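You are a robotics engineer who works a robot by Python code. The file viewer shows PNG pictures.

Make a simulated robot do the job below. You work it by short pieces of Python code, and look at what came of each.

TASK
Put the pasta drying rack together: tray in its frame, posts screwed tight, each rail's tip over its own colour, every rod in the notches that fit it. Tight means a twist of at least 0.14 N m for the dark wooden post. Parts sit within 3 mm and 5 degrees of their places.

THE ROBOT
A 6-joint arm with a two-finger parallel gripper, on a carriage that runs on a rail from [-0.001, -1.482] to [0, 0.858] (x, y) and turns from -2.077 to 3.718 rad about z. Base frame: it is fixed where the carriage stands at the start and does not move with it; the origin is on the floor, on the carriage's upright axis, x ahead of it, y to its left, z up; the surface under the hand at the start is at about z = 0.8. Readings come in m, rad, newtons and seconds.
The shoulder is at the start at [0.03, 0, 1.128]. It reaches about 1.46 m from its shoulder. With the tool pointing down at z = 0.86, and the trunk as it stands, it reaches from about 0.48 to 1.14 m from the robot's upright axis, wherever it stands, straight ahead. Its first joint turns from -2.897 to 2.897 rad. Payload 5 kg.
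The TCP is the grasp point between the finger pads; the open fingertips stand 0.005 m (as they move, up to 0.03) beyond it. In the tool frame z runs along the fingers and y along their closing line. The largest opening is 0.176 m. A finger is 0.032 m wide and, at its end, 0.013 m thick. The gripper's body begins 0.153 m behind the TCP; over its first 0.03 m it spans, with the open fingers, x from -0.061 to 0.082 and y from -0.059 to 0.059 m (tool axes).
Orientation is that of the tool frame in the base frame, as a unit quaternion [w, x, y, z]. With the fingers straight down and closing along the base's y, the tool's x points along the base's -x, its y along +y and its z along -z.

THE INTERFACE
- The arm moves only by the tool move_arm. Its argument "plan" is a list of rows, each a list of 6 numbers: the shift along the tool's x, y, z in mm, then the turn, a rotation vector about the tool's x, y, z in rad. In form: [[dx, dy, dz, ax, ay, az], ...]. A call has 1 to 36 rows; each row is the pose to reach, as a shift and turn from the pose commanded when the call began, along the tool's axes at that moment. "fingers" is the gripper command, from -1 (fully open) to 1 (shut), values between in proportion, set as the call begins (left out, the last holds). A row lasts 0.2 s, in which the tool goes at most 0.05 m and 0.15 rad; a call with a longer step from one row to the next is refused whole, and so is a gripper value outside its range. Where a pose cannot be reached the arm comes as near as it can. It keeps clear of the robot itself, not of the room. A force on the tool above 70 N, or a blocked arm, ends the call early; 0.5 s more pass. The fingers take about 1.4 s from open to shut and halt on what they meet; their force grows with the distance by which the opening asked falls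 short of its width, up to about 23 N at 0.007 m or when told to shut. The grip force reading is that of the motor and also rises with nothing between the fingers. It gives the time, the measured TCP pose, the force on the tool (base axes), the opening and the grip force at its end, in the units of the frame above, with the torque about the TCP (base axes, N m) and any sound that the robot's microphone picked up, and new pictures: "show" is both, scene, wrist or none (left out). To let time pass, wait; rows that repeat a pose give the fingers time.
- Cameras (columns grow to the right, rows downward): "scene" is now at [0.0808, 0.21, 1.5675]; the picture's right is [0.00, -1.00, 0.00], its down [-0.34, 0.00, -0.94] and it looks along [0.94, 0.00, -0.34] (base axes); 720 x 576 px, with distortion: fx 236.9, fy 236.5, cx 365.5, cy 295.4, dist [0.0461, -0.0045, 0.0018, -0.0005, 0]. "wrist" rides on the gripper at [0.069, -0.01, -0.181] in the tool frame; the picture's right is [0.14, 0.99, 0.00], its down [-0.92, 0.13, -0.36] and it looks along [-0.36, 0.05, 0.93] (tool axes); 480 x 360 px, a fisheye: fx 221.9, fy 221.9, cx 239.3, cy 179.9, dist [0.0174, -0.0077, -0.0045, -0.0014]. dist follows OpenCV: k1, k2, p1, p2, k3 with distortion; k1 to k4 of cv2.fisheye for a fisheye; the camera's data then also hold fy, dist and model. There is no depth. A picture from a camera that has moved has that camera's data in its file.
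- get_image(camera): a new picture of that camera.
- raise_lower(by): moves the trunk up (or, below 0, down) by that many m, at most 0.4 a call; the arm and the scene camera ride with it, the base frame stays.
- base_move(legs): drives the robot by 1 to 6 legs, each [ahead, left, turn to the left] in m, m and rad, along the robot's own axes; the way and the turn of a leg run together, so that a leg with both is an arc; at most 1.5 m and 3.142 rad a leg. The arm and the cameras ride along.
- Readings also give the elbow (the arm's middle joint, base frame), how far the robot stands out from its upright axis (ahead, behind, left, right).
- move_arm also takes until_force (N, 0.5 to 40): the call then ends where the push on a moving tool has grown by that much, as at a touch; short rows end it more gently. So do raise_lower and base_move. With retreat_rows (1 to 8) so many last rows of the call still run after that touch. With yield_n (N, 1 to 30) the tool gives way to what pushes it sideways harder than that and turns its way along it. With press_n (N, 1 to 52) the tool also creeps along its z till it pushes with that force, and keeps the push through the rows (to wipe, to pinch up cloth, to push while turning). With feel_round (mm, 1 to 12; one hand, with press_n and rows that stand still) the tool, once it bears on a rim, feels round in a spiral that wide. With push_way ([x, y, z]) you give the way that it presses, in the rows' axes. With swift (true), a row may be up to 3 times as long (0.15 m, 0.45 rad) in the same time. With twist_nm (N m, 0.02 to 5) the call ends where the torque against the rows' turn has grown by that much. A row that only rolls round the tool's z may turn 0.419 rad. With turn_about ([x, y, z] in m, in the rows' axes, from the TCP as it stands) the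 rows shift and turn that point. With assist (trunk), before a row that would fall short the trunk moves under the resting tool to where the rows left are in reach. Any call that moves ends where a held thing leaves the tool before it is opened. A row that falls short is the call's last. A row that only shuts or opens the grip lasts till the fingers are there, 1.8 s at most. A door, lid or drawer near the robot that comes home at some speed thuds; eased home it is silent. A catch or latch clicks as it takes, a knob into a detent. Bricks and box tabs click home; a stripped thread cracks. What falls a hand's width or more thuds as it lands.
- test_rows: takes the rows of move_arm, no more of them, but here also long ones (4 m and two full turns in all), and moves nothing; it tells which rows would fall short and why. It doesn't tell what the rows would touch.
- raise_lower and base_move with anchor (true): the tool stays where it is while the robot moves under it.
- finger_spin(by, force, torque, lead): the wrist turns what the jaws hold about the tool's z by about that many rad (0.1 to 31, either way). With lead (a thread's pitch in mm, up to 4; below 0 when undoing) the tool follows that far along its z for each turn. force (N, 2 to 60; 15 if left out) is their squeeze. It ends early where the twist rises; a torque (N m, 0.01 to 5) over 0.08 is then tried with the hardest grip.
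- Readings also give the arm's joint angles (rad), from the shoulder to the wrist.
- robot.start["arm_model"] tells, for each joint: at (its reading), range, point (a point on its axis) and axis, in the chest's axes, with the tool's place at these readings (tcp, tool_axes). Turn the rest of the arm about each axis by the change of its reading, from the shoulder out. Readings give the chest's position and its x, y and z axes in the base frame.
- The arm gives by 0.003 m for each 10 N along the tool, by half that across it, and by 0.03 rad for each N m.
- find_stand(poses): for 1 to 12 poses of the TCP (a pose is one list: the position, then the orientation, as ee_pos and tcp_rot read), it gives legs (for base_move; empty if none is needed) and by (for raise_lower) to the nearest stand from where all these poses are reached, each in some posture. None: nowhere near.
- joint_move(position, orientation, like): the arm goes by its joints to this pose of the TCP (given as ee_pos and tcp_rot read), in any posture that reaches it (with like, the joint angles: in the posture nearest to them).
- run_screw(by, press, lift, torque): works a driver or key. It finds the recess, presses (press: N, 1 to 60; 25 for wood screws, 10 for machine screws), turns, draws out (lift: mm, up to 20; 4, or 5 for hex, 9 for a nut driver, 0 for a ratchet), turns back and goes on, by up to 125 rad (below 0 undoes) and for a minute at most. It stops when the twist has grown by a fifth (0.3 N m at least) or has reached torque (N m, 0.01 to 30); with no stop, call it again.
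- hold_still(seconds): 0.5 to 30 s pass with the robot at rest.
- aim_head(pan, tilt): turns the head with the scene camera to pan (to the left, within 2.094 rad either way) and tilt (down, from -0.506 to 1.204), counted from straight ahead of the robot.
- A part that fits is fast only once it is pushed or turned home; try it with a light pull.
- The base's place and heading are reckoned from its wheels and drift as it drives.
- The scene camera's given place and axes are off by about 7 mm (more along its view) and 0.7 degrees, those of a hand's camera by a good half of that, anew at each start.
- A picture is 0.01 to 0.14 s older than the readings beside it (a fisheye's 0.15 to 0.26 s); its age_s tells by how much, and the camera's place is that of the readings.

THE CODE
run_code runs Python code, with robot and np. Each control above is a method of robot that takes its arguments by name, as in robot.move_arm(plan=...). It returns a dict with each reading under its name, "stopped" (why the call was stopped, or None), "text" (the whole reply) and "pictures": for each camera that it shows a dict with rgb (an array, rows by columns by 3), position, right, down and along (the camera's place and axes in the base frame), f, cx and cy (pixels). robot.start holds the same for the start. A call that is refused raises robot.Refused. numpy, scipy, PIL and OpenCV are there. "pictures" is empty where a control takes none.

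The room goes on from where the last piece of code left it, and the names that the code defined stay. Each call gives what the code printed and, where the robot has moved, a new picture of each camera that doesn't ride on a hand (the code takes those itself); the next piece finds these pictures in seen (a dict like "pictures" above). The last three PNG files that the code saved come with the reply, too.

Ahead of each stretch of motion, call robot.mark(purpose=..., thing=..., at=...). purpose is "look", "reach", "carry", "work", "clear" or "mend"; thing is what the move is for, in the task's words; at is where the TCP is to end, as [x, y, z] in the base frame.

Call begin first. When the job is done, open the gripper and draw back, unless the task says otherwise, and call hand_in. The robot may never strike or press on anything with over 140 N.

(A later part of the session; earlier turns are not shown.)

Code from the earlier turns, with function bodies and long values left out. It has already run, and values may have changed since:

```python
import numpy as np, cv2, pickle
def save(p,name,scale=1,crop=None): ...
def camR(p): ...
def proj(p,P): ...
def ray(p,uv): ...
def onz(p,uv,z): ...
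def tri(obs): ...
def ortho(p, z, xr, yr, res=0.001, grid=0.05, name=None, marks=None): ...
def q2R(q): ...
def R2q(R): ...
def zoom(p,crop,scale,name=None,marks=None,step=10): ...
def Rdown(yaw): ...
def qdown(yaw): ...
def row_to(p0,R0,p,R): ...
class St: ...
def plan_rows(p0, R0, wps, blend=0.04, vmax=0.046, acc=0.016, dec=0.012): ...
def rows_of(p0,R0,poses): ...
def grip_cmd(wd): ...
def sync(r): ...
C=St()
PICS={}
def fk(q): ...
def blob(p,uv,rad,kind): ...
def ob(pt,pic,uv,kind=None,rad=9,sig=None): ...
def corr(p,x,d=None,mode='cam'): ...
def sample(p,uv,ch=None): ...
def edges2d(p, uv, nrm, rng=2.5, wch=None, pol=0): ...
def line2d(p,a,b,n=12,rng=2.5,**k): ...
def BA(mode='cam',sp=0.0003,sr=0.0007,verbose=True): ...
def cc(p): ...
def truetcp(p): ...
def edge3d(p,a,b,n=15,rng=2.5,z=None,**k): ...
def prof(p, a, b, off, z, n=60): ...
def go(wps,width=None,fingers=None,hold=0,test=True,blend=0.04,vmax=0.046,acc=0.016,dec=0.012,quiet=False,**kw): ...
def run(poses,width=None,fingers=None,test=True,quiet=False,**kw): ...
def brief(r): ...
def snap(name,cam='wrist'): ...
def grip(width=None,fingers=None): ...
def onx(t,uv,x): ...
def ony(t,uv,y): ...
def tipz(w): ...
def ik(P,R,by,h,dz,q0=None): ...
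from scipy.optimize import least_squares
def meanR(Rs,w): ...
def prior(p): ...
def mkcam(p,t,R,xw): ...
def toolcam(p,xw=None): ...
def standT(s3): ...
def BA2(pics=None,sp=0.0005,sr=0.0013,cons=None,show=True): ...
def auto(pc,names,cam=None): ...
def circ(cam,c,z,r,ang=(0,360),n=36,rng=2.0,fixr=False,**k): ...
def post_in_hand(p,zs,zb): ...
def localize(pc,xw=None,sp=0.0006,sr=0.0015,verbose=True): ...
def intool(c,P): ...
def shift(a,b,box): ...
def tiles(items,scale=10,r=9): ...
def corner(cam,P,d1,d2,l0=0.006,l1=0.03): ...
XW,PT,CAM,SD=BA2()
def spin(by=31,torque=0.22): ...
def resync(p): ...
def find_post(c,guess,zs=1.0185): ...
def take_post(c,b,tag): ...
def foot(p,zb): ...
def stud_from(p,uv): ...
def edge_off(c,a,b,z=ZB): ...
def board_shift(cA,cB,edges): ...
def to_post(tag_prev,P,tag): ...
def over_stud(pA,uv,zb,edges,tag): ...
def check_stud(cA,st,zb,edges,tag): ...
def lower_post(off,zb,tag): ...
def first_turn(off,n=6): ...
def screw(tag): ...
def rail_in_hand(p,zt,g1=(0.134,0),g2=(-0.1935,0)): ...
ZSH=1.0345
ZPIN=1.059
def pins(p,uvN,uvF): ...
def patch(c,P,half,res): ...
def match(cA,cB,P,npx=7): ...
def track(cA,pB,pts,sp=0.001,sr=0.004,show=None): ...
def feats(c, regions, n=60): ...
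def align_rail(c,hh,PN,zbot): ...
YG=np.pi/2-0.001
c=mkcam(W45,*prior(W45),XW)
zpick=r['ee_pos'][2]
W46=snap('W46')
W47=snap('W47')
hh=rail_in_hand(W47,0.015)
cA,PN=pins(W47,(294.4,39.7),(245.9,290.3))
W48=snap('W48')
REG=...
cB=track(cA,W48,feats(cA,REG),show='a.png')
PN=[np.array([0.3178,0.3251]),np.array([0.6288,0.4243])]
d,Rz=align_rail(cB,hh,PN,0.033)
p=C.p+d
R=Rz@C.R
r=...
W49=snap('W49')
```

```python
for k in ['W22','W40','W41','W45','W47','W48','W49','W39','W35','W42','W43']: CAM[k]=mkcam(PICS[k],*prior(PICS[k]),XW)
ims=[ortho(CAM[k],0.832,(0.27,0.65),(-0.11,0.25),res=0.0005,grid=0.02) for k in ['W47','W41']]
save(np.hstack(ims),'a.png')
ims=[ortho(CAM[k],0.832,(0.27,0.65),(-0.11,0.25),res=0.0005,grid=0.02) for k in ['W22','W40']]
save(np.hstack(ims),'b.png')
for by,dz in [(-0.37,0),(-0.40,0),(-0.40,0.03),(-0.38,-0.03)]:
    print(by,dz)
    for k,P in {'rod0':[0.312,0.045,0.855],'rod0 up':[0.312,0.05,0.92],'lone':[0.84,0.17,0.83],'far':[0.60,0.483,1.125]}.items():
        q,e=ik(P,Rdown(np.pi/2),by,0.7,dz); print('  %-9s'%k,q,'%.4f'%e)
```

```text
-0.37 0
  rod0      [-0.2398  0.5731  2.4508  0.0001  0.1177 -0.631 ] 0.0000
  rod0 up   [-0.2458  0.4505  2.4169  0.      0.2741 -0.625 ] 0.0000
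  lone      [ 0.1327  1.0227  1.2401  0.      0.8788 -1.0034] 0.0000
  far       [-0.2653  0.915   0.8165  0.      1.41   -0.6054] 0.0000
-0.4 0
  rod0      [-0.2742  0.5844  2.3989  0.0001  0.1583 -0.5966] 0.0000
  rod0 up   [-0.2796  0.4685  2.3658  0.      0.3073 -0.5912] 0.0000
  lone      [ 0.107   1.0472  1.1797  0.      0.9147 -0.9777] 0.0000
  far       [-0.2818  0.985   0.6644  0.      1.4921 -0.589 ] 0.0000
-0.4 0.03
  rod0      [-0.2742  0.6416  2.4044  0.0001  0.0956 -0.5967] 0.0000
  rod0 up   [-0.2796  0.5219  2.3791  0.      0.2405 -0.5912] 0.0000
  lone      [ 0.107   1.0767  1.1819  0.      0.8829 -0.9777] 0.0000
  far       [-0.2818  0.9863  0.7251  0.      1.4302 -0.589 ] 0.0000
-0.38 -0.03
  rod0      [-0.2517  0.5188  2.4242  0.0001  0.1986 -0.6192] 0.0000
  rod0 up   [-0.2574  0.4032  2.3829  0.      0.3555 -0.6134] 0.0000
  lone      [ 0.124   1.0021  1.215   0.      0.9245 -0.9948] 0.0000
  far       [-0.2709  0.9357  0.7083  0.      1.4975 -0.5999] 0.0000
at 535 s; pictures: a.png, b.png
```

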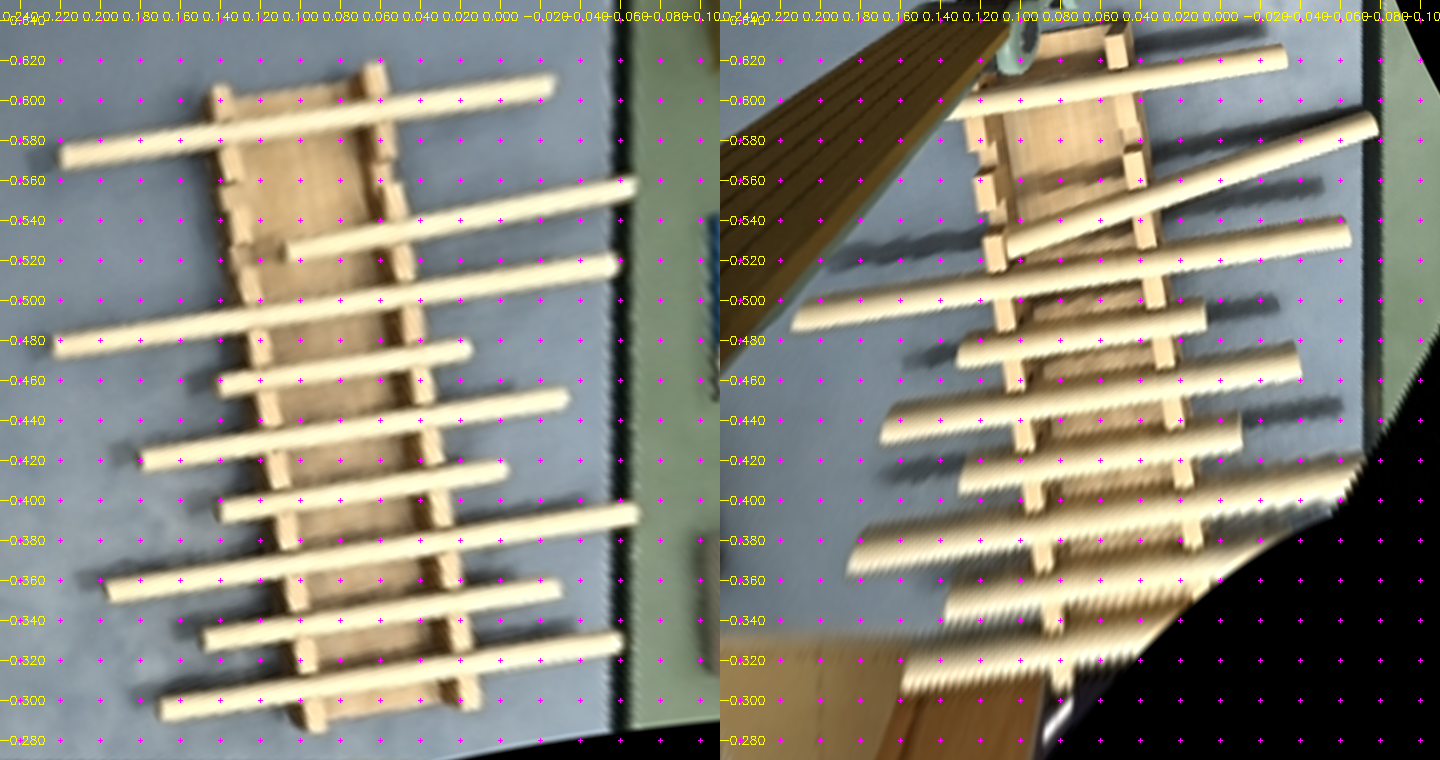

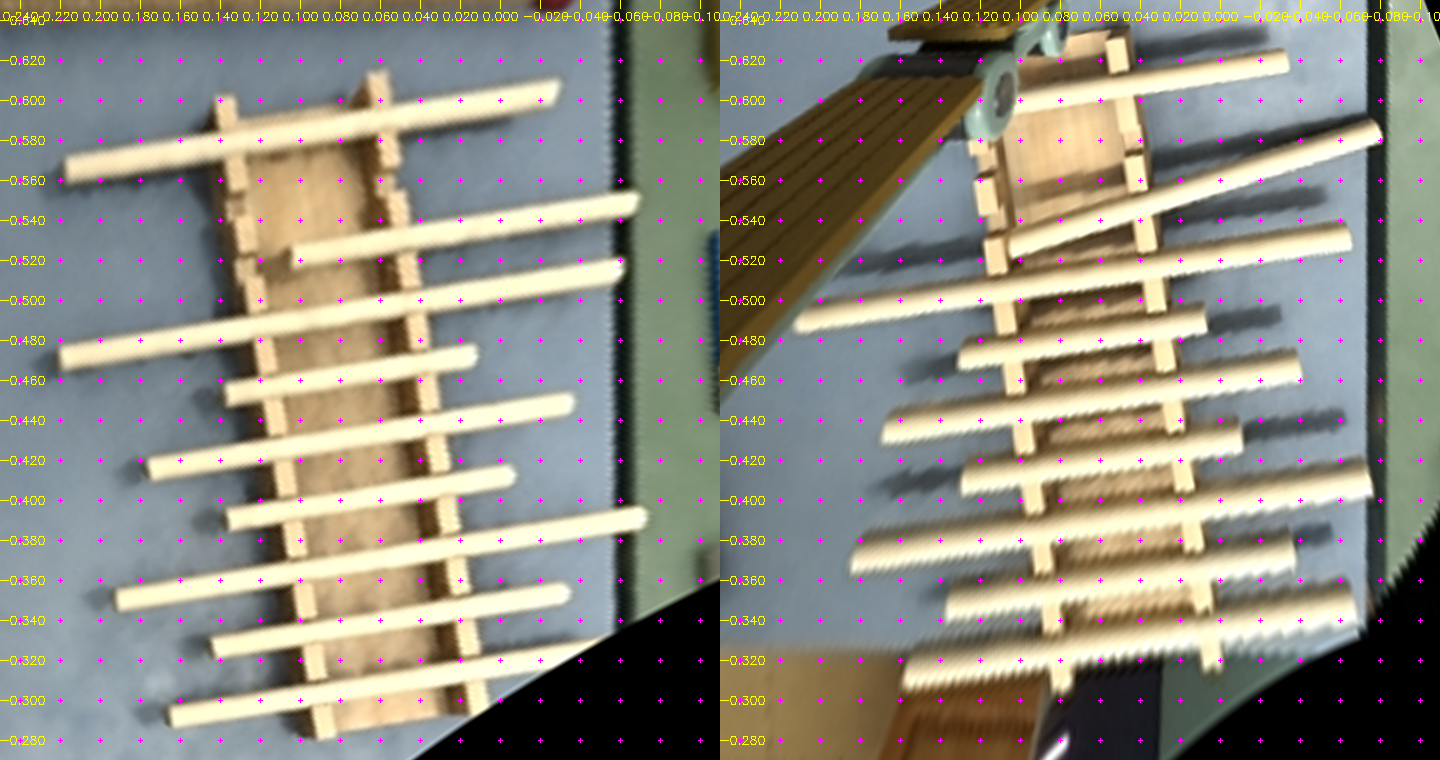

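```python
src8=r'''
def outline(c,A,B,r,n=24):
    A=np.array(A,float);B=np.array(B,float); u=(B-A)/np.linalg.norm(B-A); o=c['position']; P=[];N=[];K=[]
    for t in np.linspace(0.02,0.98,n):
        Q=A+t*(B-A); v=o-Q; v-=u*(v@u); D=np.linalg.norm(v); v/=D; s=np.cross(u,v)
        for sg in (1,-1):
            nn=v*r/D+sg*s*np.sqrt(1-(r/D)**2); P.append(Q+r*nn); N.append(nn); K.append(0)
    for Q,sg in ((A,-1),(B,1)):
        v=o-Q; face=(v@u)*sg>0; v-=u*(v@u); v/=np.linalg.norm(v); s=np.cross(u,v)
        for a in (-0.6,-0.3,0,0.3,0.6):
            P.append(Q+(r-0.0004)*((-1 if face else 1)*v*np.cos(a)+s*np.sin(a))); N.append(u*sg); K.append(1)
    P=np.array(P); N=np.array(N); uv=proj(c,P); nr=proj(c,P+1e-4*N)-uv; nr/=np.linalg.norm(nr,axis=1)[:,None]+1e-12
    return uv,nr,np.array(K)
def rod_edges(c,A,B,r,rng,n=24,anybg=False):
    uv,nr,K=outline(c,A,B,r,n)
    e,m=edges2d(c,uv,nr,rng,wch=[0.6,0.4,0],pol=-1)
    ins=sample(c,e-2.0*nr); out=sample(c,e+2.2*nr)
    ok=(m>8)&(ins[:,0]>ins[:,2]+8)&(ins[:,2]>0.55*ins[:,0])&(ins[:,0]>100)&(uv[:,0]>3)&(uv[:,0]<476)&(uv[:,1]>3)&(uv[:,1]<356)&(out.sum(1)>40)
    if not anybg: ok&=(out[:,0]<out[:,2]+12)
    return e,nr,ok,K
def fit_rod(cams,A,B,r=0.0058,zfix=None,its=(4,2.5,1.8),anybg=False,n=24,show=False,zs=0.0002,Lfix=None):
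    x=np.r_[A,B,r].astype(float)
    for rng in its:
        E=[rod_edges(c,x[:3],x[3:6],x[6],rng,n,anybg) for c in cams]
        def f(v):
            res=[]
            for c,(e,nr,ok,K) in zip(cams,E):
                uv,_,_=outline(c,v[:3],v[3:6],v[6],n); res.append((((uv-e)*nr).sum(1)/0.3)[ok])
            res.append([(v[6]-r)/0.0003]); res.append((v[:6]-x[:6])/0.01)
            if zfix is not None: res.append([(v[2]-zfix[0])/zs,(v[5]-zfix[1])/zs])
            if Lfix is not None: res.append([(np.linalg.norm(v[:3]-v[3:6])-Lfix)/0.0005])
            return np.concatenate(res)
        o=least_squares(f,x,loss='cauchy',x_scale=0.001); x=o.x
    info=dict(n=[int(e[2].sum()) for e in E],ends=[(int(e[2][-10:-5].sum()),int(e[2][-5:].sum())) for e in E],med=round(float(np.median(np.abs(o.fun))*0.3),2),pts=[e[0][e[2]] for e in E])
    return x[:3],x[3:6],x[6],info
'''
open('lib.py','a').write(src8); exec(src8)
# ends seen in W47 at z=0.832 (+y end, -y end), numbered from the near end of the stand
G=[((0.2955,0.170),(0.329,-0.061)),((0.3305,0.148),(0.356,-0.030)),((0.355,0.197),(0.3935,-0.069)),((0.3945,0.140),(0.415,-0.004)),((0.420,0.179),(0.451,-0.034)),((0.458,0.140),(0.4755,0.0135)),((0.477,0.223),(0.518,-0.059)),((0.5245,0.106),(0.557,-0.068)),((0.571,0.219),(0.607,-0.028))]
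c47=CAM['W47']
def lift(c,xy,z): return onz(c,proj(c,[xy[0],xy[1],0.832]),z)
RODS=[]
for i,(a,b) in enumerate(G):
    za,zb=(0.823,0.823) if i!=7 else (0.832,0.806)
    A,B,r_,info=fit_rod([CAM[k] for k in ['W47','W41','W40','W45','W39']],lift(c47,a,za),lift(c47,b,zb),anybg=(i==7))
    RODS.append((A,B)); print(i,A,B,'L %.4f r %.4f yaw %.3f'%(np.linalg.norm(A-B),r_,np.arctan2(B[0]-A[0],A[1]-B[1])),info['n'],info['ends'],info['med'])
a=onz(CAM['W35'],(108.5,155.5),0.806); b=onz(CAM['W35'],(88.5,79),0.806)
A,B,r_,info=fit_rod([CAM[k] for k in ['W35','W39','W40','W41','W26','W33']],a,b); RODS.append((A,B))
print(9,A,B,'L %.4f r %.4f yaw %.3f'%(np.linalg.norm(A-B),r_,np.arctan2(B[0]-A[0],A[1]-B[1])),info['n'],info['ends'],info['med'])
print(sorted((round(np.linalg.norm(A-B),4),i) for i,(A,B) in enumerate(RODS)))
```

```text
0 [0.2939 0.1662 0.8259] [ 0.328  -0.0628  0.8245] L 0.2315 r 0.0055 yaw 0.148 [36, 1, 7, 4, 0] [(5, 5), (0, 0), (0, 0), (0, 0), (0, 0)] 0.08
1 [0.3283 0.142  0.8194] [ 0.3548 -0.0358  0.8194] L 0.1797 r 0.0053 yaw 0.148 [31, 3, 20, 4, 0] [(5, 5), (3, 0), (5, 0), (4, 0), (0, 0)] 0.1
2 [0.353  0.1916 0.8197] [ 0.3934 -0.0751  0.8196] L 0.2698 r 0.0054 yaw 0.150 [40, 12, 25, 15, 0] [(5, 5), (4, 0), (5, 0), (4, 0), (0, 0)] 0.13
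3 [0.3948 0.1341 0.8206] [ 0.4159 -0.0122  0.8194] L 0.1478 r 0.0053 yaw 0.143 [26, 18, 19, 19, 0] [(5, 5), (5, 5), (5, 5), (5, 5), (0, 0)] 0.18
4 [0.4207 0.1744 0.8203] [ 0.453  -0.0427  0.8194] L 0.2195 r 0.0053 yaw 0.147 [36, 21, 26, 22, 0] [(5, 5), (4, 4), (5, 5), (5, 4), (0, 0)] 0.12
5 [0.4597 0.1351 0.821 ] [0.4778 0.0071 0.8196] L 0.1292 r 0.0051 yaw 0.140 [22, 16, 17, 16, 0] [(5, 5), (5, 5), (5, 5), (5, 5), (0, 0)] 0.13
6 [0.4791 0.22   0.8203] [ 0.5218 -0.0688  0.8188] L 0.2920 r 0.0055 yaw 0.147 [40, 25, 29, 24, 26] [(5, 5), (5, 4), (5, 4), (4, 4), (0, 0)] 0.15
7 [0.5255 0.1048 0.831 ] [ 0.5683 -0.091   0.8046] L 0.2022 r 0.0043 yaw 0.215 [58, 58, 58, 58, 51] [(5, 5), (5, 5), (5, 5), (5, 5), (0, 5)] 0.24
8 [0.5763 0.2162 0.8201] [ 0.6141 -0.0362  0.8184] L 0.2552 r 0.0053 yaw 0.149 [40, 14, 12, 20, 30] [(5, 5), (0, 5), (0, 5), (0, 5), (0, 4)] 0.2
9 [0.8776 0.247  0.8057] [0.7938 0.1057 0.8057] L 0.1643 r 0.0057 yaw -0.536 [58, 58, 53, 57, 58, 58] [(5, 5), (5, 5), (5, 0), (5, 4), (5, 5), (5, 5)] 0.34
[(np.float64(0.1292), 5), (np.float64(0.1478), 3), (np.float64(0.1643), 9), (np.float64(0.1797), 1), (np.float64(0.2022), 7), (np.float64(0.2195), 4), (np.float64(0.2315), 0), (np.float64(0.2552), 8), (np.float64(0.2698), 2), (np.float64(0.292), 6)]
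at 535 s; pictures: none, as the robot has not moved
```

```python
robot.mark(purpose='clear',thing='green rail',at=[0.444,0.365,1.135])
r=grip(width=0.04)
r=go([(np.r_[C.p[:2],1.135],C.R)],hold=1)
W50=snap('W50'); save(W50,'a.png',2); CAM['W50']=mkcam(W50,*prior(W50),XW)
robot.mark(purpose='reach',thing='shortest rod',at=[0.469,0.071,0.843])
h=0.7; r=robot.base_move(legs=[[-0.39*np.sin(h),-0.39*np.cos(h),0]]); C.r=r; print(r['text']); C.stand=2
W51=snap('W51'); resync(W51); save(W51,'b.png',2)
```

```text
t 535.6 pos [0.4443, 0.3639, 1.0699] yaw 0.3132 zaxis [ 0.0006 -0.004 ] F [0.3, -0.4, -0.2] T [0.03, -0.04, -0.04] w 0.0403 gf 0.0 
   > mean force: [-0.13, 0.2, -0.11]
6 rows t 537.0 pos [0.4448, 0.3634, 1.1344] yaw 0.3132 zaxis [ 0.0023 -0.0017] F [0.0, 0.0, 0.3] T [0.01, 0.0, -0.02] w 0.0403 gf 0.0 
time: 539.5
ee_pos: [0.445, -0.0246, 1.134]
tcp_rot: [0.0, -0.154, 0.988, 0.0]
force: [0.0, 0.2, 0.1]
ft_torque: [-0.05, 0.02, 0.0]
gripper_width: 0.0403
gripper_force: 0.1
joint angles: [0.014, 0.195, 0.0, 2.128, -0.002, 0.817, 0.375]
elbow: [0.1525, -0.262, 1.7555]
trunk travel left (down, up): [-0.095, 0.255]
robot x, y, heading: [0.0007, -0.3885, 0.698]
stands out: [1.052, 0.955, 1.216, 1.102]
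chest position: [-0.0013, -0.3881, 1.1279]
chest axes: [[0.7663, 0.6425, 0.0], [-0.6425, 0.7663, -0.0001], [0.0, 0.0, 1.0]]
head pan, tilt: [0.0, 0.351]
resync [ 0.445  -0.0247  1.1343] [ 0.001  -0.0006 -1.    ]
at 540 s; pictures: scene, a.png, b.png
```

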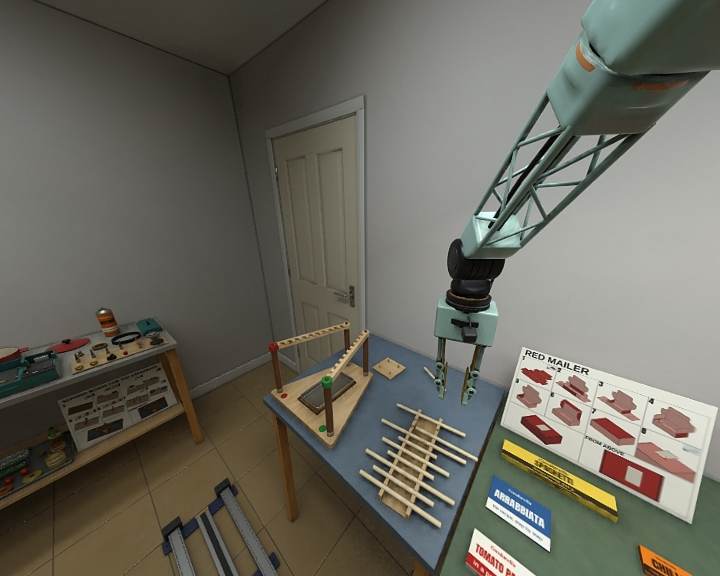

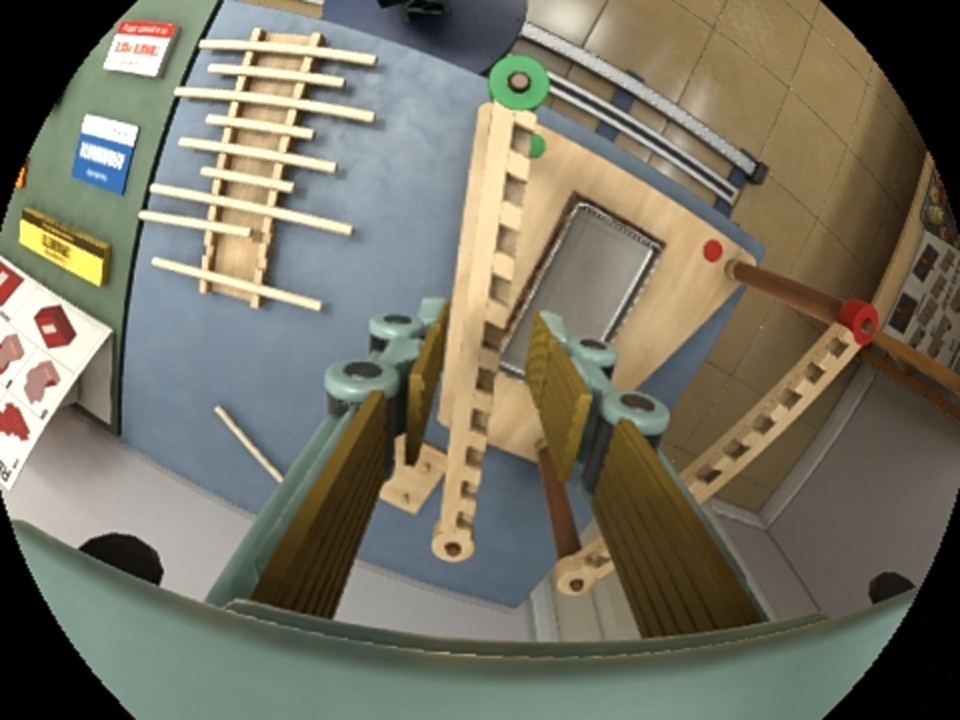

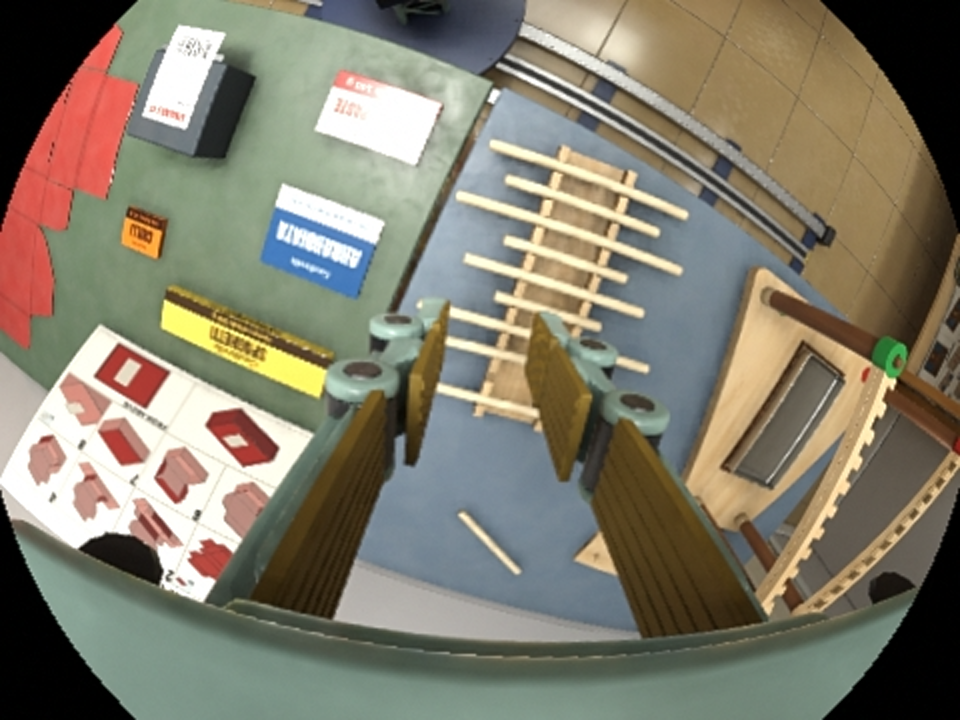

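```python
ZR=1.0535
c=CAM['W50']
for nm,g in {'NR':(0.3178,0.3251),'FR':(0.6288,0.4243),'NL':(0.3161,0.6401),'FL':(0.629,0.5408)}.items(): print(nm,circ(c,g,ZR,0.0175,n=48,rng=3))
ortho(c,ZR,(0.29,0.66),(0.29,0.68),res=0.00033,grid=0.02,name='a.png')
c=CAM['W51']=mkcam(W51,*prior(W51),XW)
for i in [0,1,2,3,9]:
    A,B,r_,info=fit_rod([c],*RODS[i],zfix=(0.82,0.82) if i<9 else (0.8057,0.8057),its=(5,3,2)); print(i,(A-RODS[i][0])*1000,(B-RODS[i][1])*1000,'L %.4f r %.4f'%(np.linalg.norm(A-B),r_),info['n'],info['med'])
```

```text
NR (array([0.3155, 0.322 ]), np.float64(0.016822309768992853), 48, np.float64(0.19914954670246027))
FR (array([0.6288, 0.424 ]), np.float64(0.017031828171634473), 46, np.float64(0.1448672419392238))
NL (array([0.3129, 0.6418]), np.float64(0.0168960036263996), 44, np.float64(0.25117340195426713))
FL (array([0.6271, 0.5405]), np.float64(0.016626677672614953), 43, np.float64(0.4108375543393182))
0 [-0.8597 -2.3372 -5.8743] [ 1.4741 -8.6507 -4.5127] L 0.2381 r 0.0054 [38] 0.06
1 [0.3948 0.4395 0.5912] [ 2.1842 -3.4908  0.5546] L 0.1839 r 0.0054 [33] 0.03
2 [ 0.6944 -0.5864  0.312 ] [ 2.2781 -4.6928  0.3736] L 0.2741 r 0.0054 [42] 0.05
3 [ 0.221  -0.4482 -0.577 ] [1.7861 1.0274 0.5617] L 0.1465 r 0.0055 [26] 0.03
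9 [-2.2766 -1.9142 -0.0413] [ 0.687   2.0532 -0.0165] L 0.1594 r 0.0050 [58] 0.04
at 540 s; pictures: a.png
```

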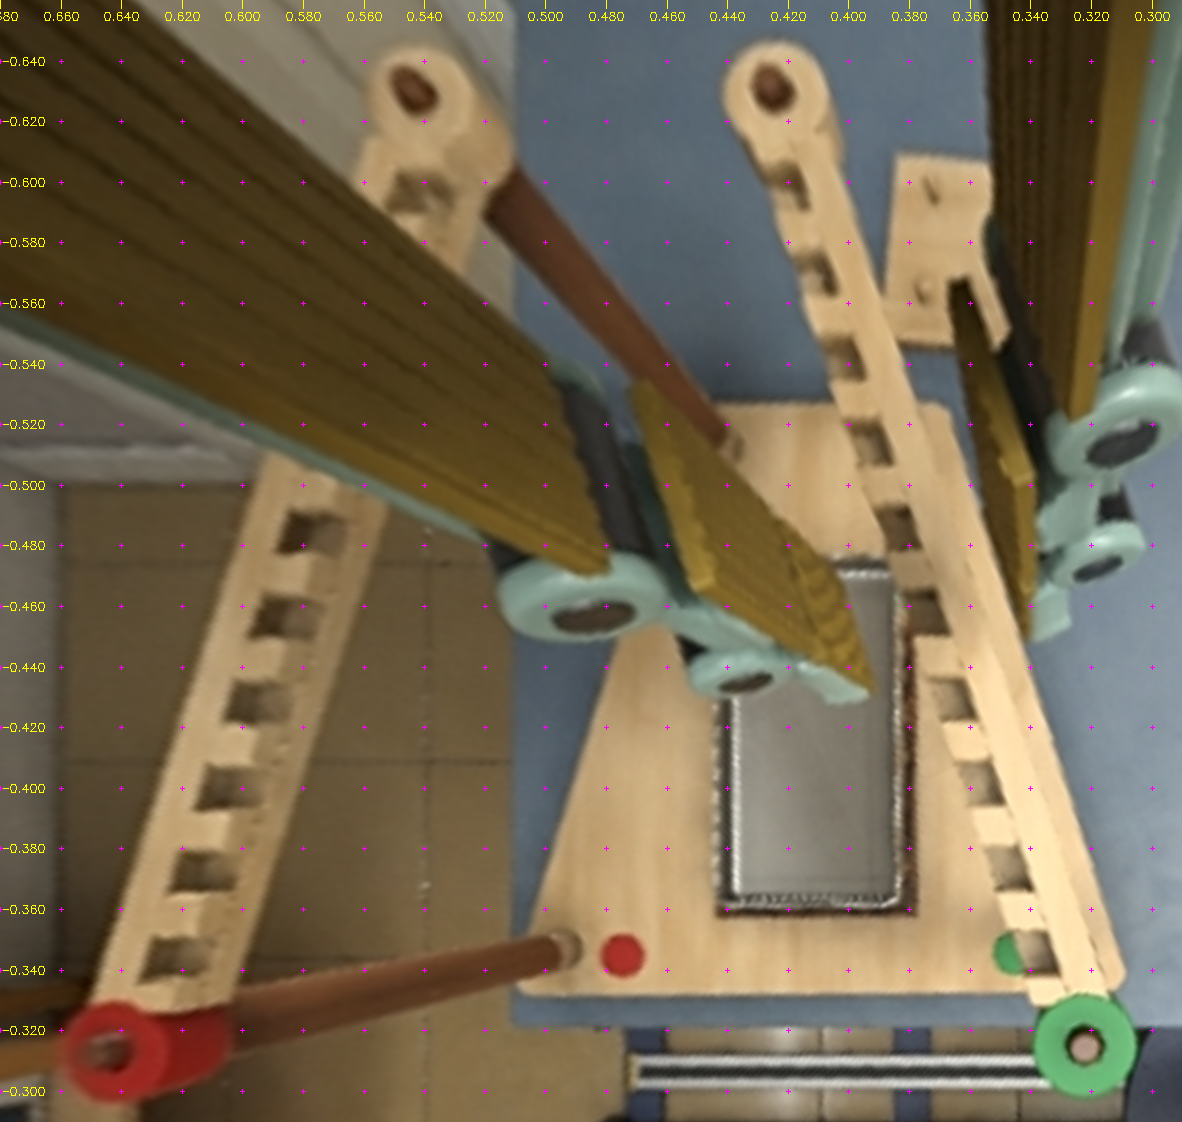

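```python
ORDER=[5,3,9,1,7,4,0,8,2,6]; LEN=[0.129+0.018*k for k in range(10)]
RODS[0]=(np.array([0.2925,0.1645,0.820]),np.array([0.3275,-0.0695,0.820]))
def rodpose(A,B):
    u=(B-A)/np.linalg.norm(B-A); x=u; y=np.cross([0,0,-1.],x); y/=np.linalg.norm(y); z=np.cross(x,y)
    return (A+B)/2,np.array([x,y,z]).T
ZROD=0.0215
M,R=rodpose(*RODS[5]); YK=np.pi/2+0.146; M=M+[0.001,0,0]
r=go([([M[0],M[1]-0.01,0.95],YK),([M[0],M[1],0.868],YK)],width=0.022,blend=0.05,hold=1)
Wp=snap('R0a'); save(Wp,'a.png',2)
c=mkcam(Wp,*prior(Wp),XW)
A,B,r_,info=fit_rod([c],*RODS[5],zfix=(0.82,0.82),its=(5,3,2),anybg=True,n=30); print(A,B,'L %.4f r %.4f'%(np.linalg.norm(A-B),r_),info['n'],info['ends'],info['med'],c['T'])
zoom(Wp,(190,40,300,260),5,'b.png',marks=info['pts'][0]);
```

```text
16 rows t 543.2 pos [0.4696, 0.0718, 0.867] yaw 1.7194 zaxis [-0.0056 -0.0004] F [-0.1, 0.4, 0.0] T [0.01, 0.03, -0.02] w 0.0224 gf 0.0 
[0.4601 0.1365 0.82  ] [0.4798 0.008  0.82  ] L 0.1300 r 0.0057 [70] [(5, 5)] 0.16 [0.4693 0.0712 0.8682]
at 543 s; pictures: scene, a.png, b.png
```

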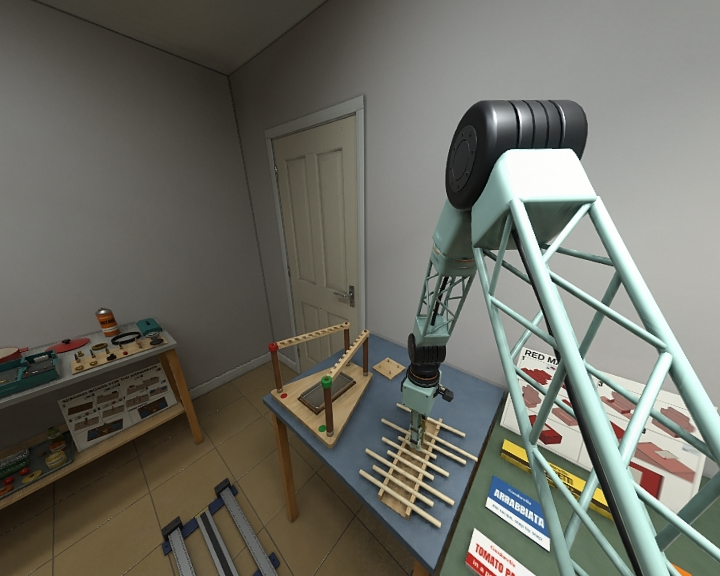

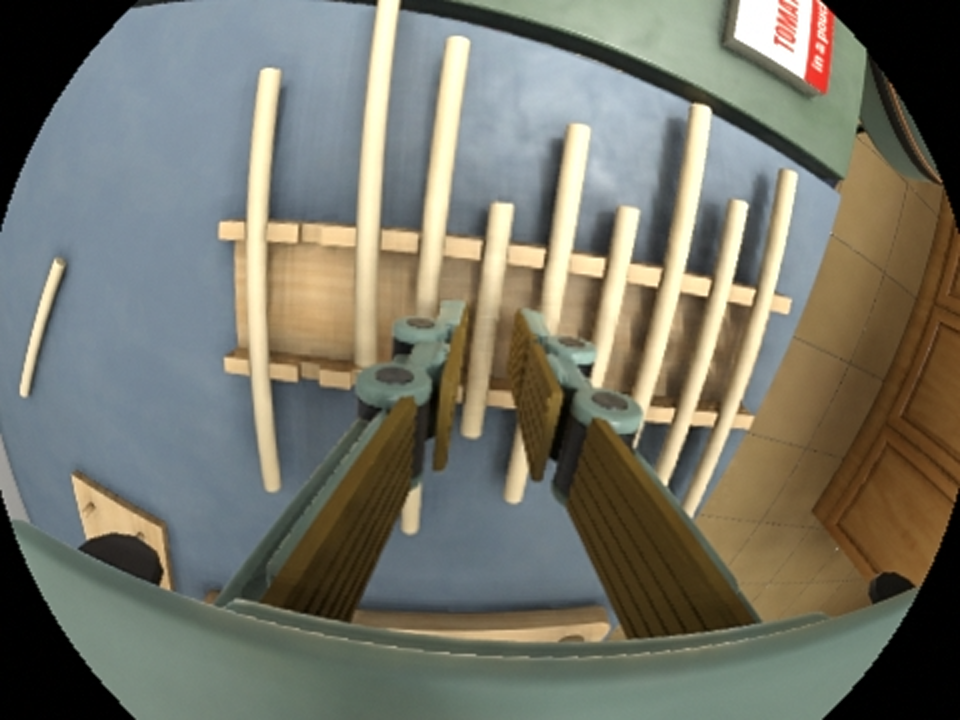

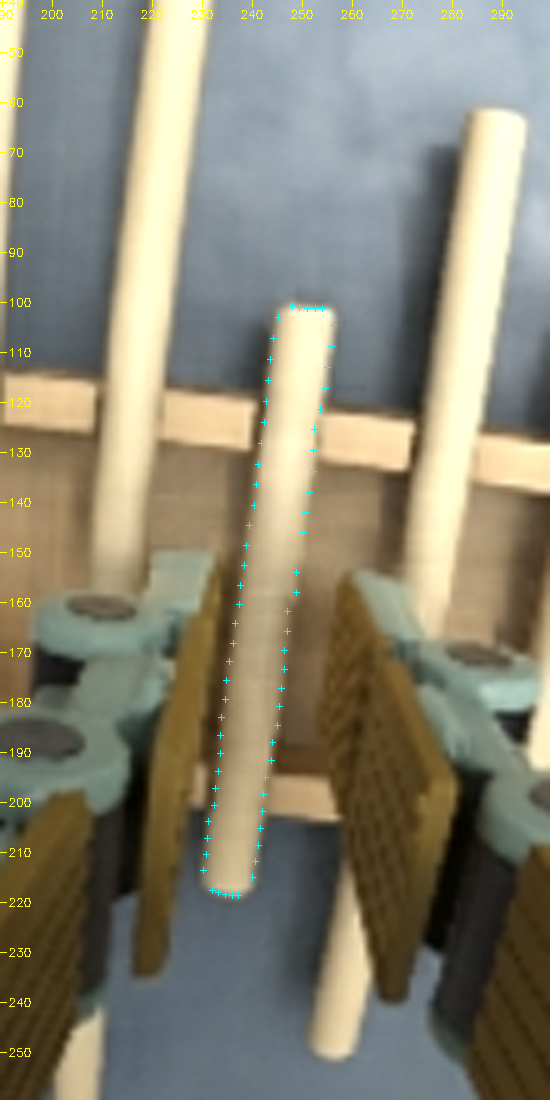

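```python
RODS[5]=(A,B); c0=c
for i in [0,1,2,3,4,6,8]:
    A_,B_,r_,info=fit_rod([c0],RODS[i][0]*[1,1,0]+[0.001,0,0.82],RODS[i][1]*[1,1,0]+[0.002,0,0.82],zfix=(0.82,0.82),its=(4,3,2),Lfix=LEN[ORDER.index(i)]+0.0005); RODS[i]=(A_,B_); print(i,A_,B_,info['n'],info['ends'],info['med'])
RK=dict(O=np.array([0.628,0.4823]),g=0.001,z=1.055); PAR=dict(a0=0.030,pitch=0.028,hw=0.007,b0=0.0583,sl=0.321,L=0.312,wo=0.0131,rb=0.017)
def rk2w(rk,a,b):
    a=np.asarray(a,float); b=np.asarray(b,float); cg,sg=np.cos(rk['g']),np.sin(rk['g'])
    return np.stack([rk['O'][0]-a*cg-b*sg,rk['O'][1]-a*sg+b*cg,np.full(np.broadcast(a,b).shape,rk['z'])],-1)
def grab(c,A,B):
    M,R=rodpose(A,B); C.p=c['T'].copy(); C.R=meanR([c['TR'],C.R],[1,1])
    go([(M-R[:,2]*ZROD,R)],dec=0.007,acc=0.012)
    r=grip(fingers=1); assert 0.008<r['gripper_width']<0.014,r['gripper_width']
    C.zpick=r['ee_pos'][2]-M[2]
def carry(k):
    N=rk2w(RK,PAR['a0']+PAR['pitch']*k,0); Y=np.pi/2+RK['g']; p=C.p.copy()
    robot.mark(purpose='carry',thing='rod',at=[N[0],N[1],1.074])
    y1=min(0.135,0.30-LEN[k]/2-0.02+0.0) if p[1]<0.12 else p[1]
    xm=p[0]+(N[0]-p[0])*0.3
    go([(p+[0,0,0.05],C.R),([xm,y1,1.122],Y),([N[0],N[1],1.118],Y),([N[0],N[1],1.088],Y)],blend=[0.03,0.07,0.025],acc=0.012,dec=0.010,hold=1)
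grab(c,A,B); Wp=snap('R0b'); carry(0); Wp=snap('R0c'); save(Wp,'a.png',2)
c=mkcam(Wp,*prior(Wp),XW); ortho(c,1.055,(0.29,0.68),(0.29,0.68),res=0.00033,grid=0.02,name='b.png');
```

```text
0 [0.291  0.1626 0.82  ] [ 0.327  -0.0711  0.82  ] [30] [(4, 5)] 0.04
1 [0.3276 0.1422 0.82  ] [ 0.3554 -0.0392  0.82  ] [18] [(0, 5)] 0.04
2 [0.3531 0.1933 0.82  ] [ 0.395 -0.077  0.82 ] [16] [(0, 0)] 0.03
3 [0.399  0.1356 0.82  ] [ 0.4167 -0.0109  0.82  ] [14] [(0, 5)] 0.04
4 [0.4213 0.1762 0.82  ] [ 0.4548 -0.0416  0.82  ] [32] [(5, 5)] 0.06
6 [0.4792 0.222  0.82  ] [ 0.5242 -0.0678  0.82  ] [30] [(5, 5)] 0.05
8 [0.5777 0.219  0.82  ] [ 0.6171 -0.0347  0.82  ] [41] [(5, 5)] 0.08
4 rows t 544.1 pos [0.4712, 0.0727, 0.8429] yaw 1.7194 zaxis [-0.0056 -0.0004] F [2.4, 0.9, 3.1] T [0.04, 0.14, 0.01] w 0.0221 gf 0.1 
t 544.8 pos [0.4696, 0.0716, 0.8406] yaw 1.7265 zaxis [-0.0056 -0.0004] F [0.2, 1.2, -0.2] T [-0.01, -0.01, -0.02] w 0.0116 gf 22.0 
   > mean force: [0.6, 0.49, 2.18]
20 rows t 549.3 pos [0.5976, 0.4816, 1.0857] yaw 1.5765 zaxis [ 0.0014 -0.0014] F [0.1, -0.1, 0.1] T [0.0, 0.0, -0.03] w 0.0116 gf 22.4
at 549 s; pictures: scene, a.png, b.png
```

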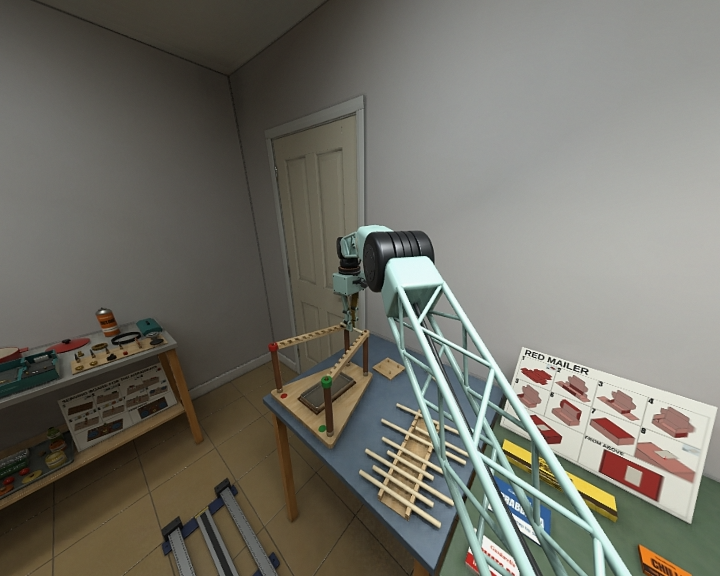

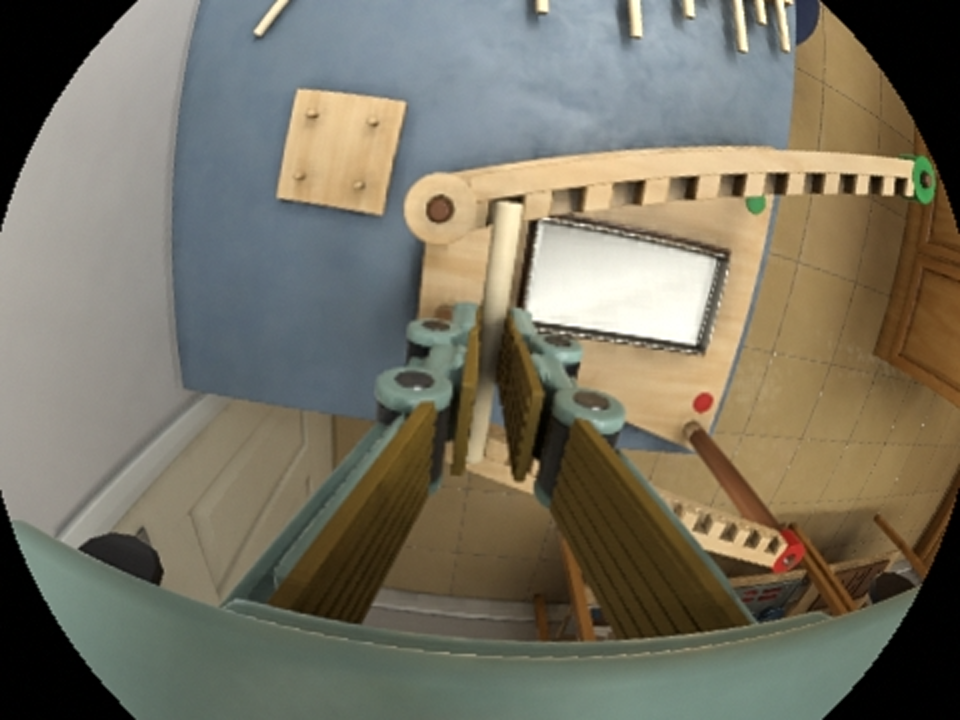

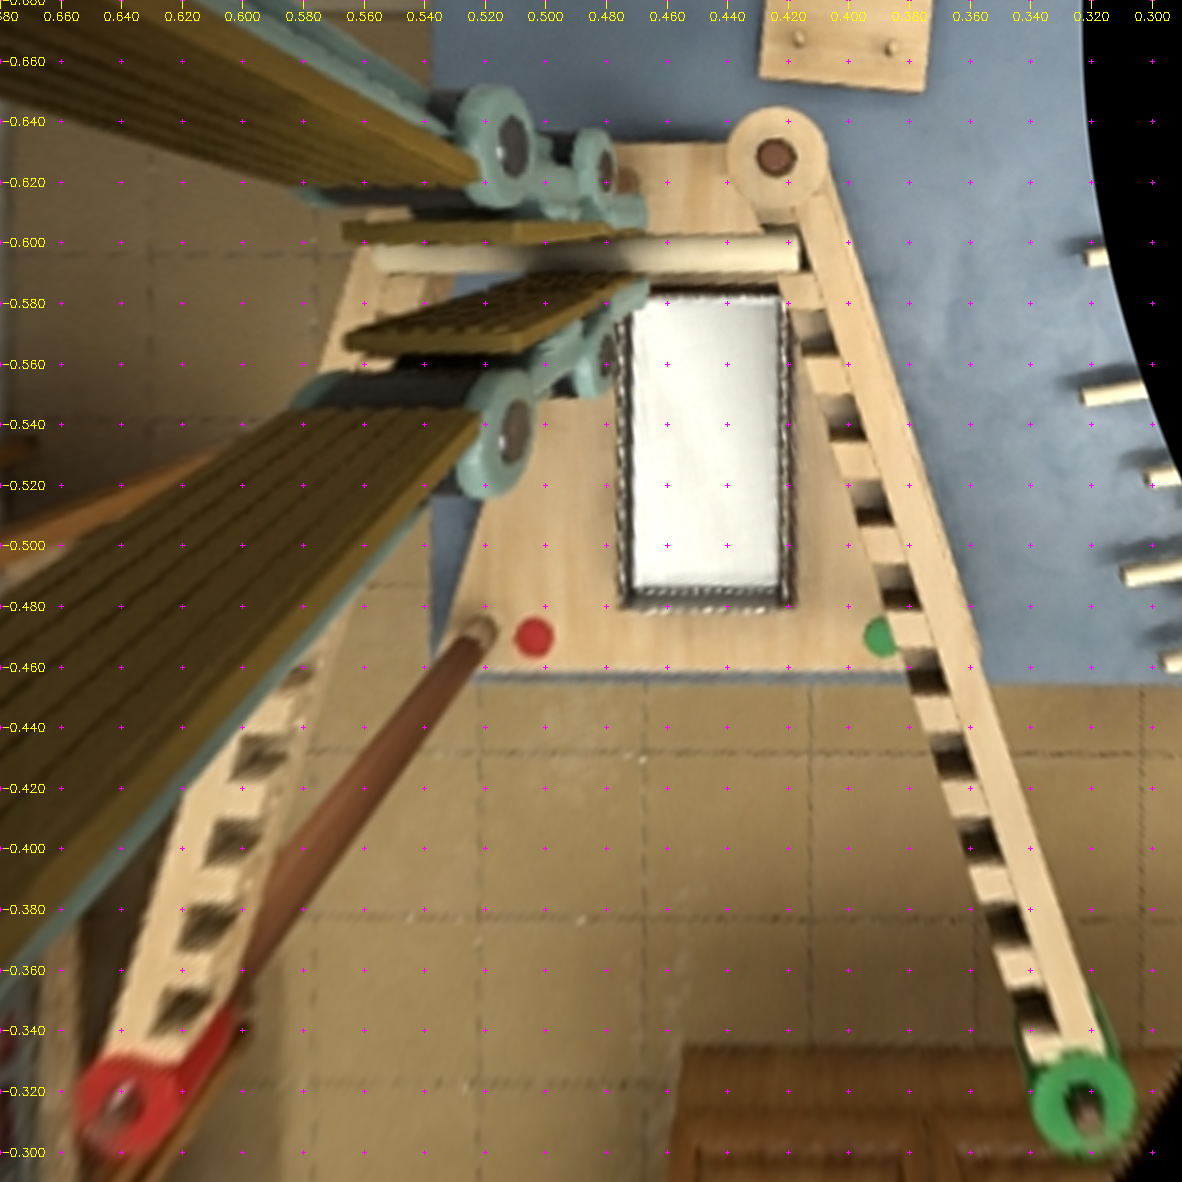

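```python
src9=r'''
GM=np.zeros((360,480),np.uint8)
for poly in [[(100,305),(186,207),(180,185),(198,158),(220,148),(242,149),(238,240),(223,247),(188,322)],[(249,151),(270,151),(295,168),(318,200),(316,225),(383,315),(303,324),(266,247),(253,242)],[(0,255),(38,268),(60,262),(83,275),(84,290),(120,298),(240,316),(400,306),(432,296),(436,284),(480,275),(480,360),(0,360)]]:
    cv2.fillPoly(GM,[np.array(poly,np.int32)],1)
yy,xx=np.mgrid[:360,:480]; GM[np.hypot(xx-239.3,yy-179.9)>238]=1; GM[:3]=1
GM=cv2.dilate(GM,np.ones((5,5),np.uint8))
def free(uv):
    u=np.round(uv).astype(int); ok=(u[:,0]>=0)&(u[:,0]<480)&(u[:,1]>=0)&(u[:,1]<360)
    return ok&(GM[np.clip(u[:,1],0,359),np.clip(u[:,0],0,479)]==0)
def rack_model(P,kmin):
    # rows: a,b, normal (toward the darker side), kind
    o=[]; cl=lambda a:P['b0']+P['sl']*a; nn=np.hypot(1,P['sl'])
    for s in (-1,1):
        for a in np.linspace(0.025,0.285,27): o.append((a,s*(cl(a)+P['wo']),-P['sl']/nn,s/nn,0))
        for k in range(kmin,10):
            ak=P['a0']+P['pitch']*k
            for e in (-1,1):
                a=ak+e*P['hw']
                for d in (0.003,0.0065,0.010): o.append((a,s*(cl(a)-d),-e,0,1))
            for d in (-0.003,0,0.003): o.append((ak+d,s*cl(ak+d),P['sl']/nn,-s/nn,2))
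        for a,dirn in ((0,1),(P['L'],-1)):
            base=np.arctan2(s*P['sl']*dirn,dirn)
            for t in np.linspace(1.05,2*np.pi-1.05,16): o.append((a+P['rb']*np.cos(base+t),s*cl(a)+P['rb']*np.sin(base+t),np.cos(base+t),np.sin(base+t),3))
    return np.array(o)
def rack_edges(c,rk,P,kmin,rng):
    M=rack_model(P,kmin); uv=proj(c,rk2w(rk,M[:,0],M[:,1])); T=proj(c,rk2w(rk,M[:,0]-1e-4*M[:,3],M[:,1]+1e-4*M[:,2]))-uv
    T/=np.linalg.norm(T,axis=1)[:,None]+1e-12; nr=np.stack([-T[:,1],T[:,0]],-1)
    nr*=np.sign(((proj(c,rk2w(rk,M[:,0]+1e-4*M[:,2],M[:,1]+1e-4*M[:,3]))-uv)*nr).sum(1))[:,None]
    e,m=edges2d(c,uv,nr,rng,wch=[0.6,0.4,0],pol=-1); e2,m2=edges2d(c,uv,nr,rng)
    b=M[:,4]==3; e[b]=e2[b]; m[b]=m2[b]/1.7
    return e,nr,free(uv)&(m>9),M
def fit_rack(cs,rk0,kmins,cal=False,show=None):
    P=dict(PAR); keys=['a0','pitch','hw','b0','sl','wo','rb'] if cal else []; n=len(cs)
    x=np.r_[np.tile(np.r_[rk0['O'],rk0['g'],rk0['z']],n),[P[k] for k in keys]]; x0=x.copy()
    un=lambda v,i:dict(O=v[4*i:4*i+2],g=v[4*i+2],z=v[4*i+3]); up=lambda v:{**P,**dict(zip(keys,v[4*n:]))}
    for rng in (3.5,2.2,1.6):
        E=[rack_edges(c,un(x,i),up(x),kmins[i],rng) for i,c in enumerate(cs)]
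        def f(v):
            res=[]
            for i,(c,(e,nr,ok,_)) in enumerate(zip(cs,E)):
                M=rack_model(up(v),kmins[i]); res.append((((proj(c,rk2w(un(v,i),M[:,0],M[:,1]))-e)*nr).sum(1)/0.35)[ok])
                res.append((v[4*i:4*i+4]-x0[4*i:4*i+4])/[0.004,0.004,0.01,0.0012])
            return np.concatenate(res)
        o=least_squares(f,x,loss='cauchy',x_scale=0.001); x=o.x
    if show: zoom(cs[0],(0,0,480,330),2.5 if False else 3,show,marks=E[0][0][E[0][2]],step=40)
    print('rack',x[:4*n],'n',[int(e[2].sum()) for e in E],'med %.2f px'%(np.median(np.abs(o.fun))*0.35))
    return [un(x,i) for i in range(n)],up(x)
def held(p,L,z=None,guess=0.0):
    t=toolcam(p); z=ZROD if z is None else z
    A,B,r_,info=fit_rod([t],[-L/2+guess,0,z],[L/2+guess,0,z],r=0.0057,zfix=(z,z),its=(4,2.5,1.8),anybg=True,n=30,Lfix=L+0.0005,zs=0.001)
    print('held',A,B,'r %.4f'%r_,info['n'],info['ends'],info['med']); return A,B,info
'''
open('lib.py','a').write(src9); exec(src9)
rks,P2=fit_rack([c,CAM['W50']],RK,[1,0],cal=True,show='a.png'); print(P2)
A,B,info=held(Wp,0.1295); held(PICS['R0b'],0.1295)
zoom(Wp,(195,80,300,250),6,'b.png',marks=info['pts'][0]);
```

```text
rack [0.6275 0.4824 0.0042 1.0541 0.6269 0.4823 0.0051 1.0552] n [167, 182] med 0.17 px
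{'a0': np.float64(0.030165160667726957), 'pitch': np.float64(0.027982722528015716), 'hw': np.float64(0.007681565609095871), 'b0': np.float64(0.058590616836586396), 'sl': np.float64(0.32013663562116157), 'L': 0.312, 'wo': np.float64(0.01301161351572596), 'rb': np.float64(0.016978330949822793)}
held [-0.0649  0.0012  0.0213] [0.0652 0.001  0.0213] r 0.0050 [51] [(5, 5)] 0.16
held [-0.0652  0.0005  0.0207] [0.0651 0.0004 0.0215] r 0.0055 [47] [(5, 5)] 0.11
at 549 s; pictures: a.png, b.png
```

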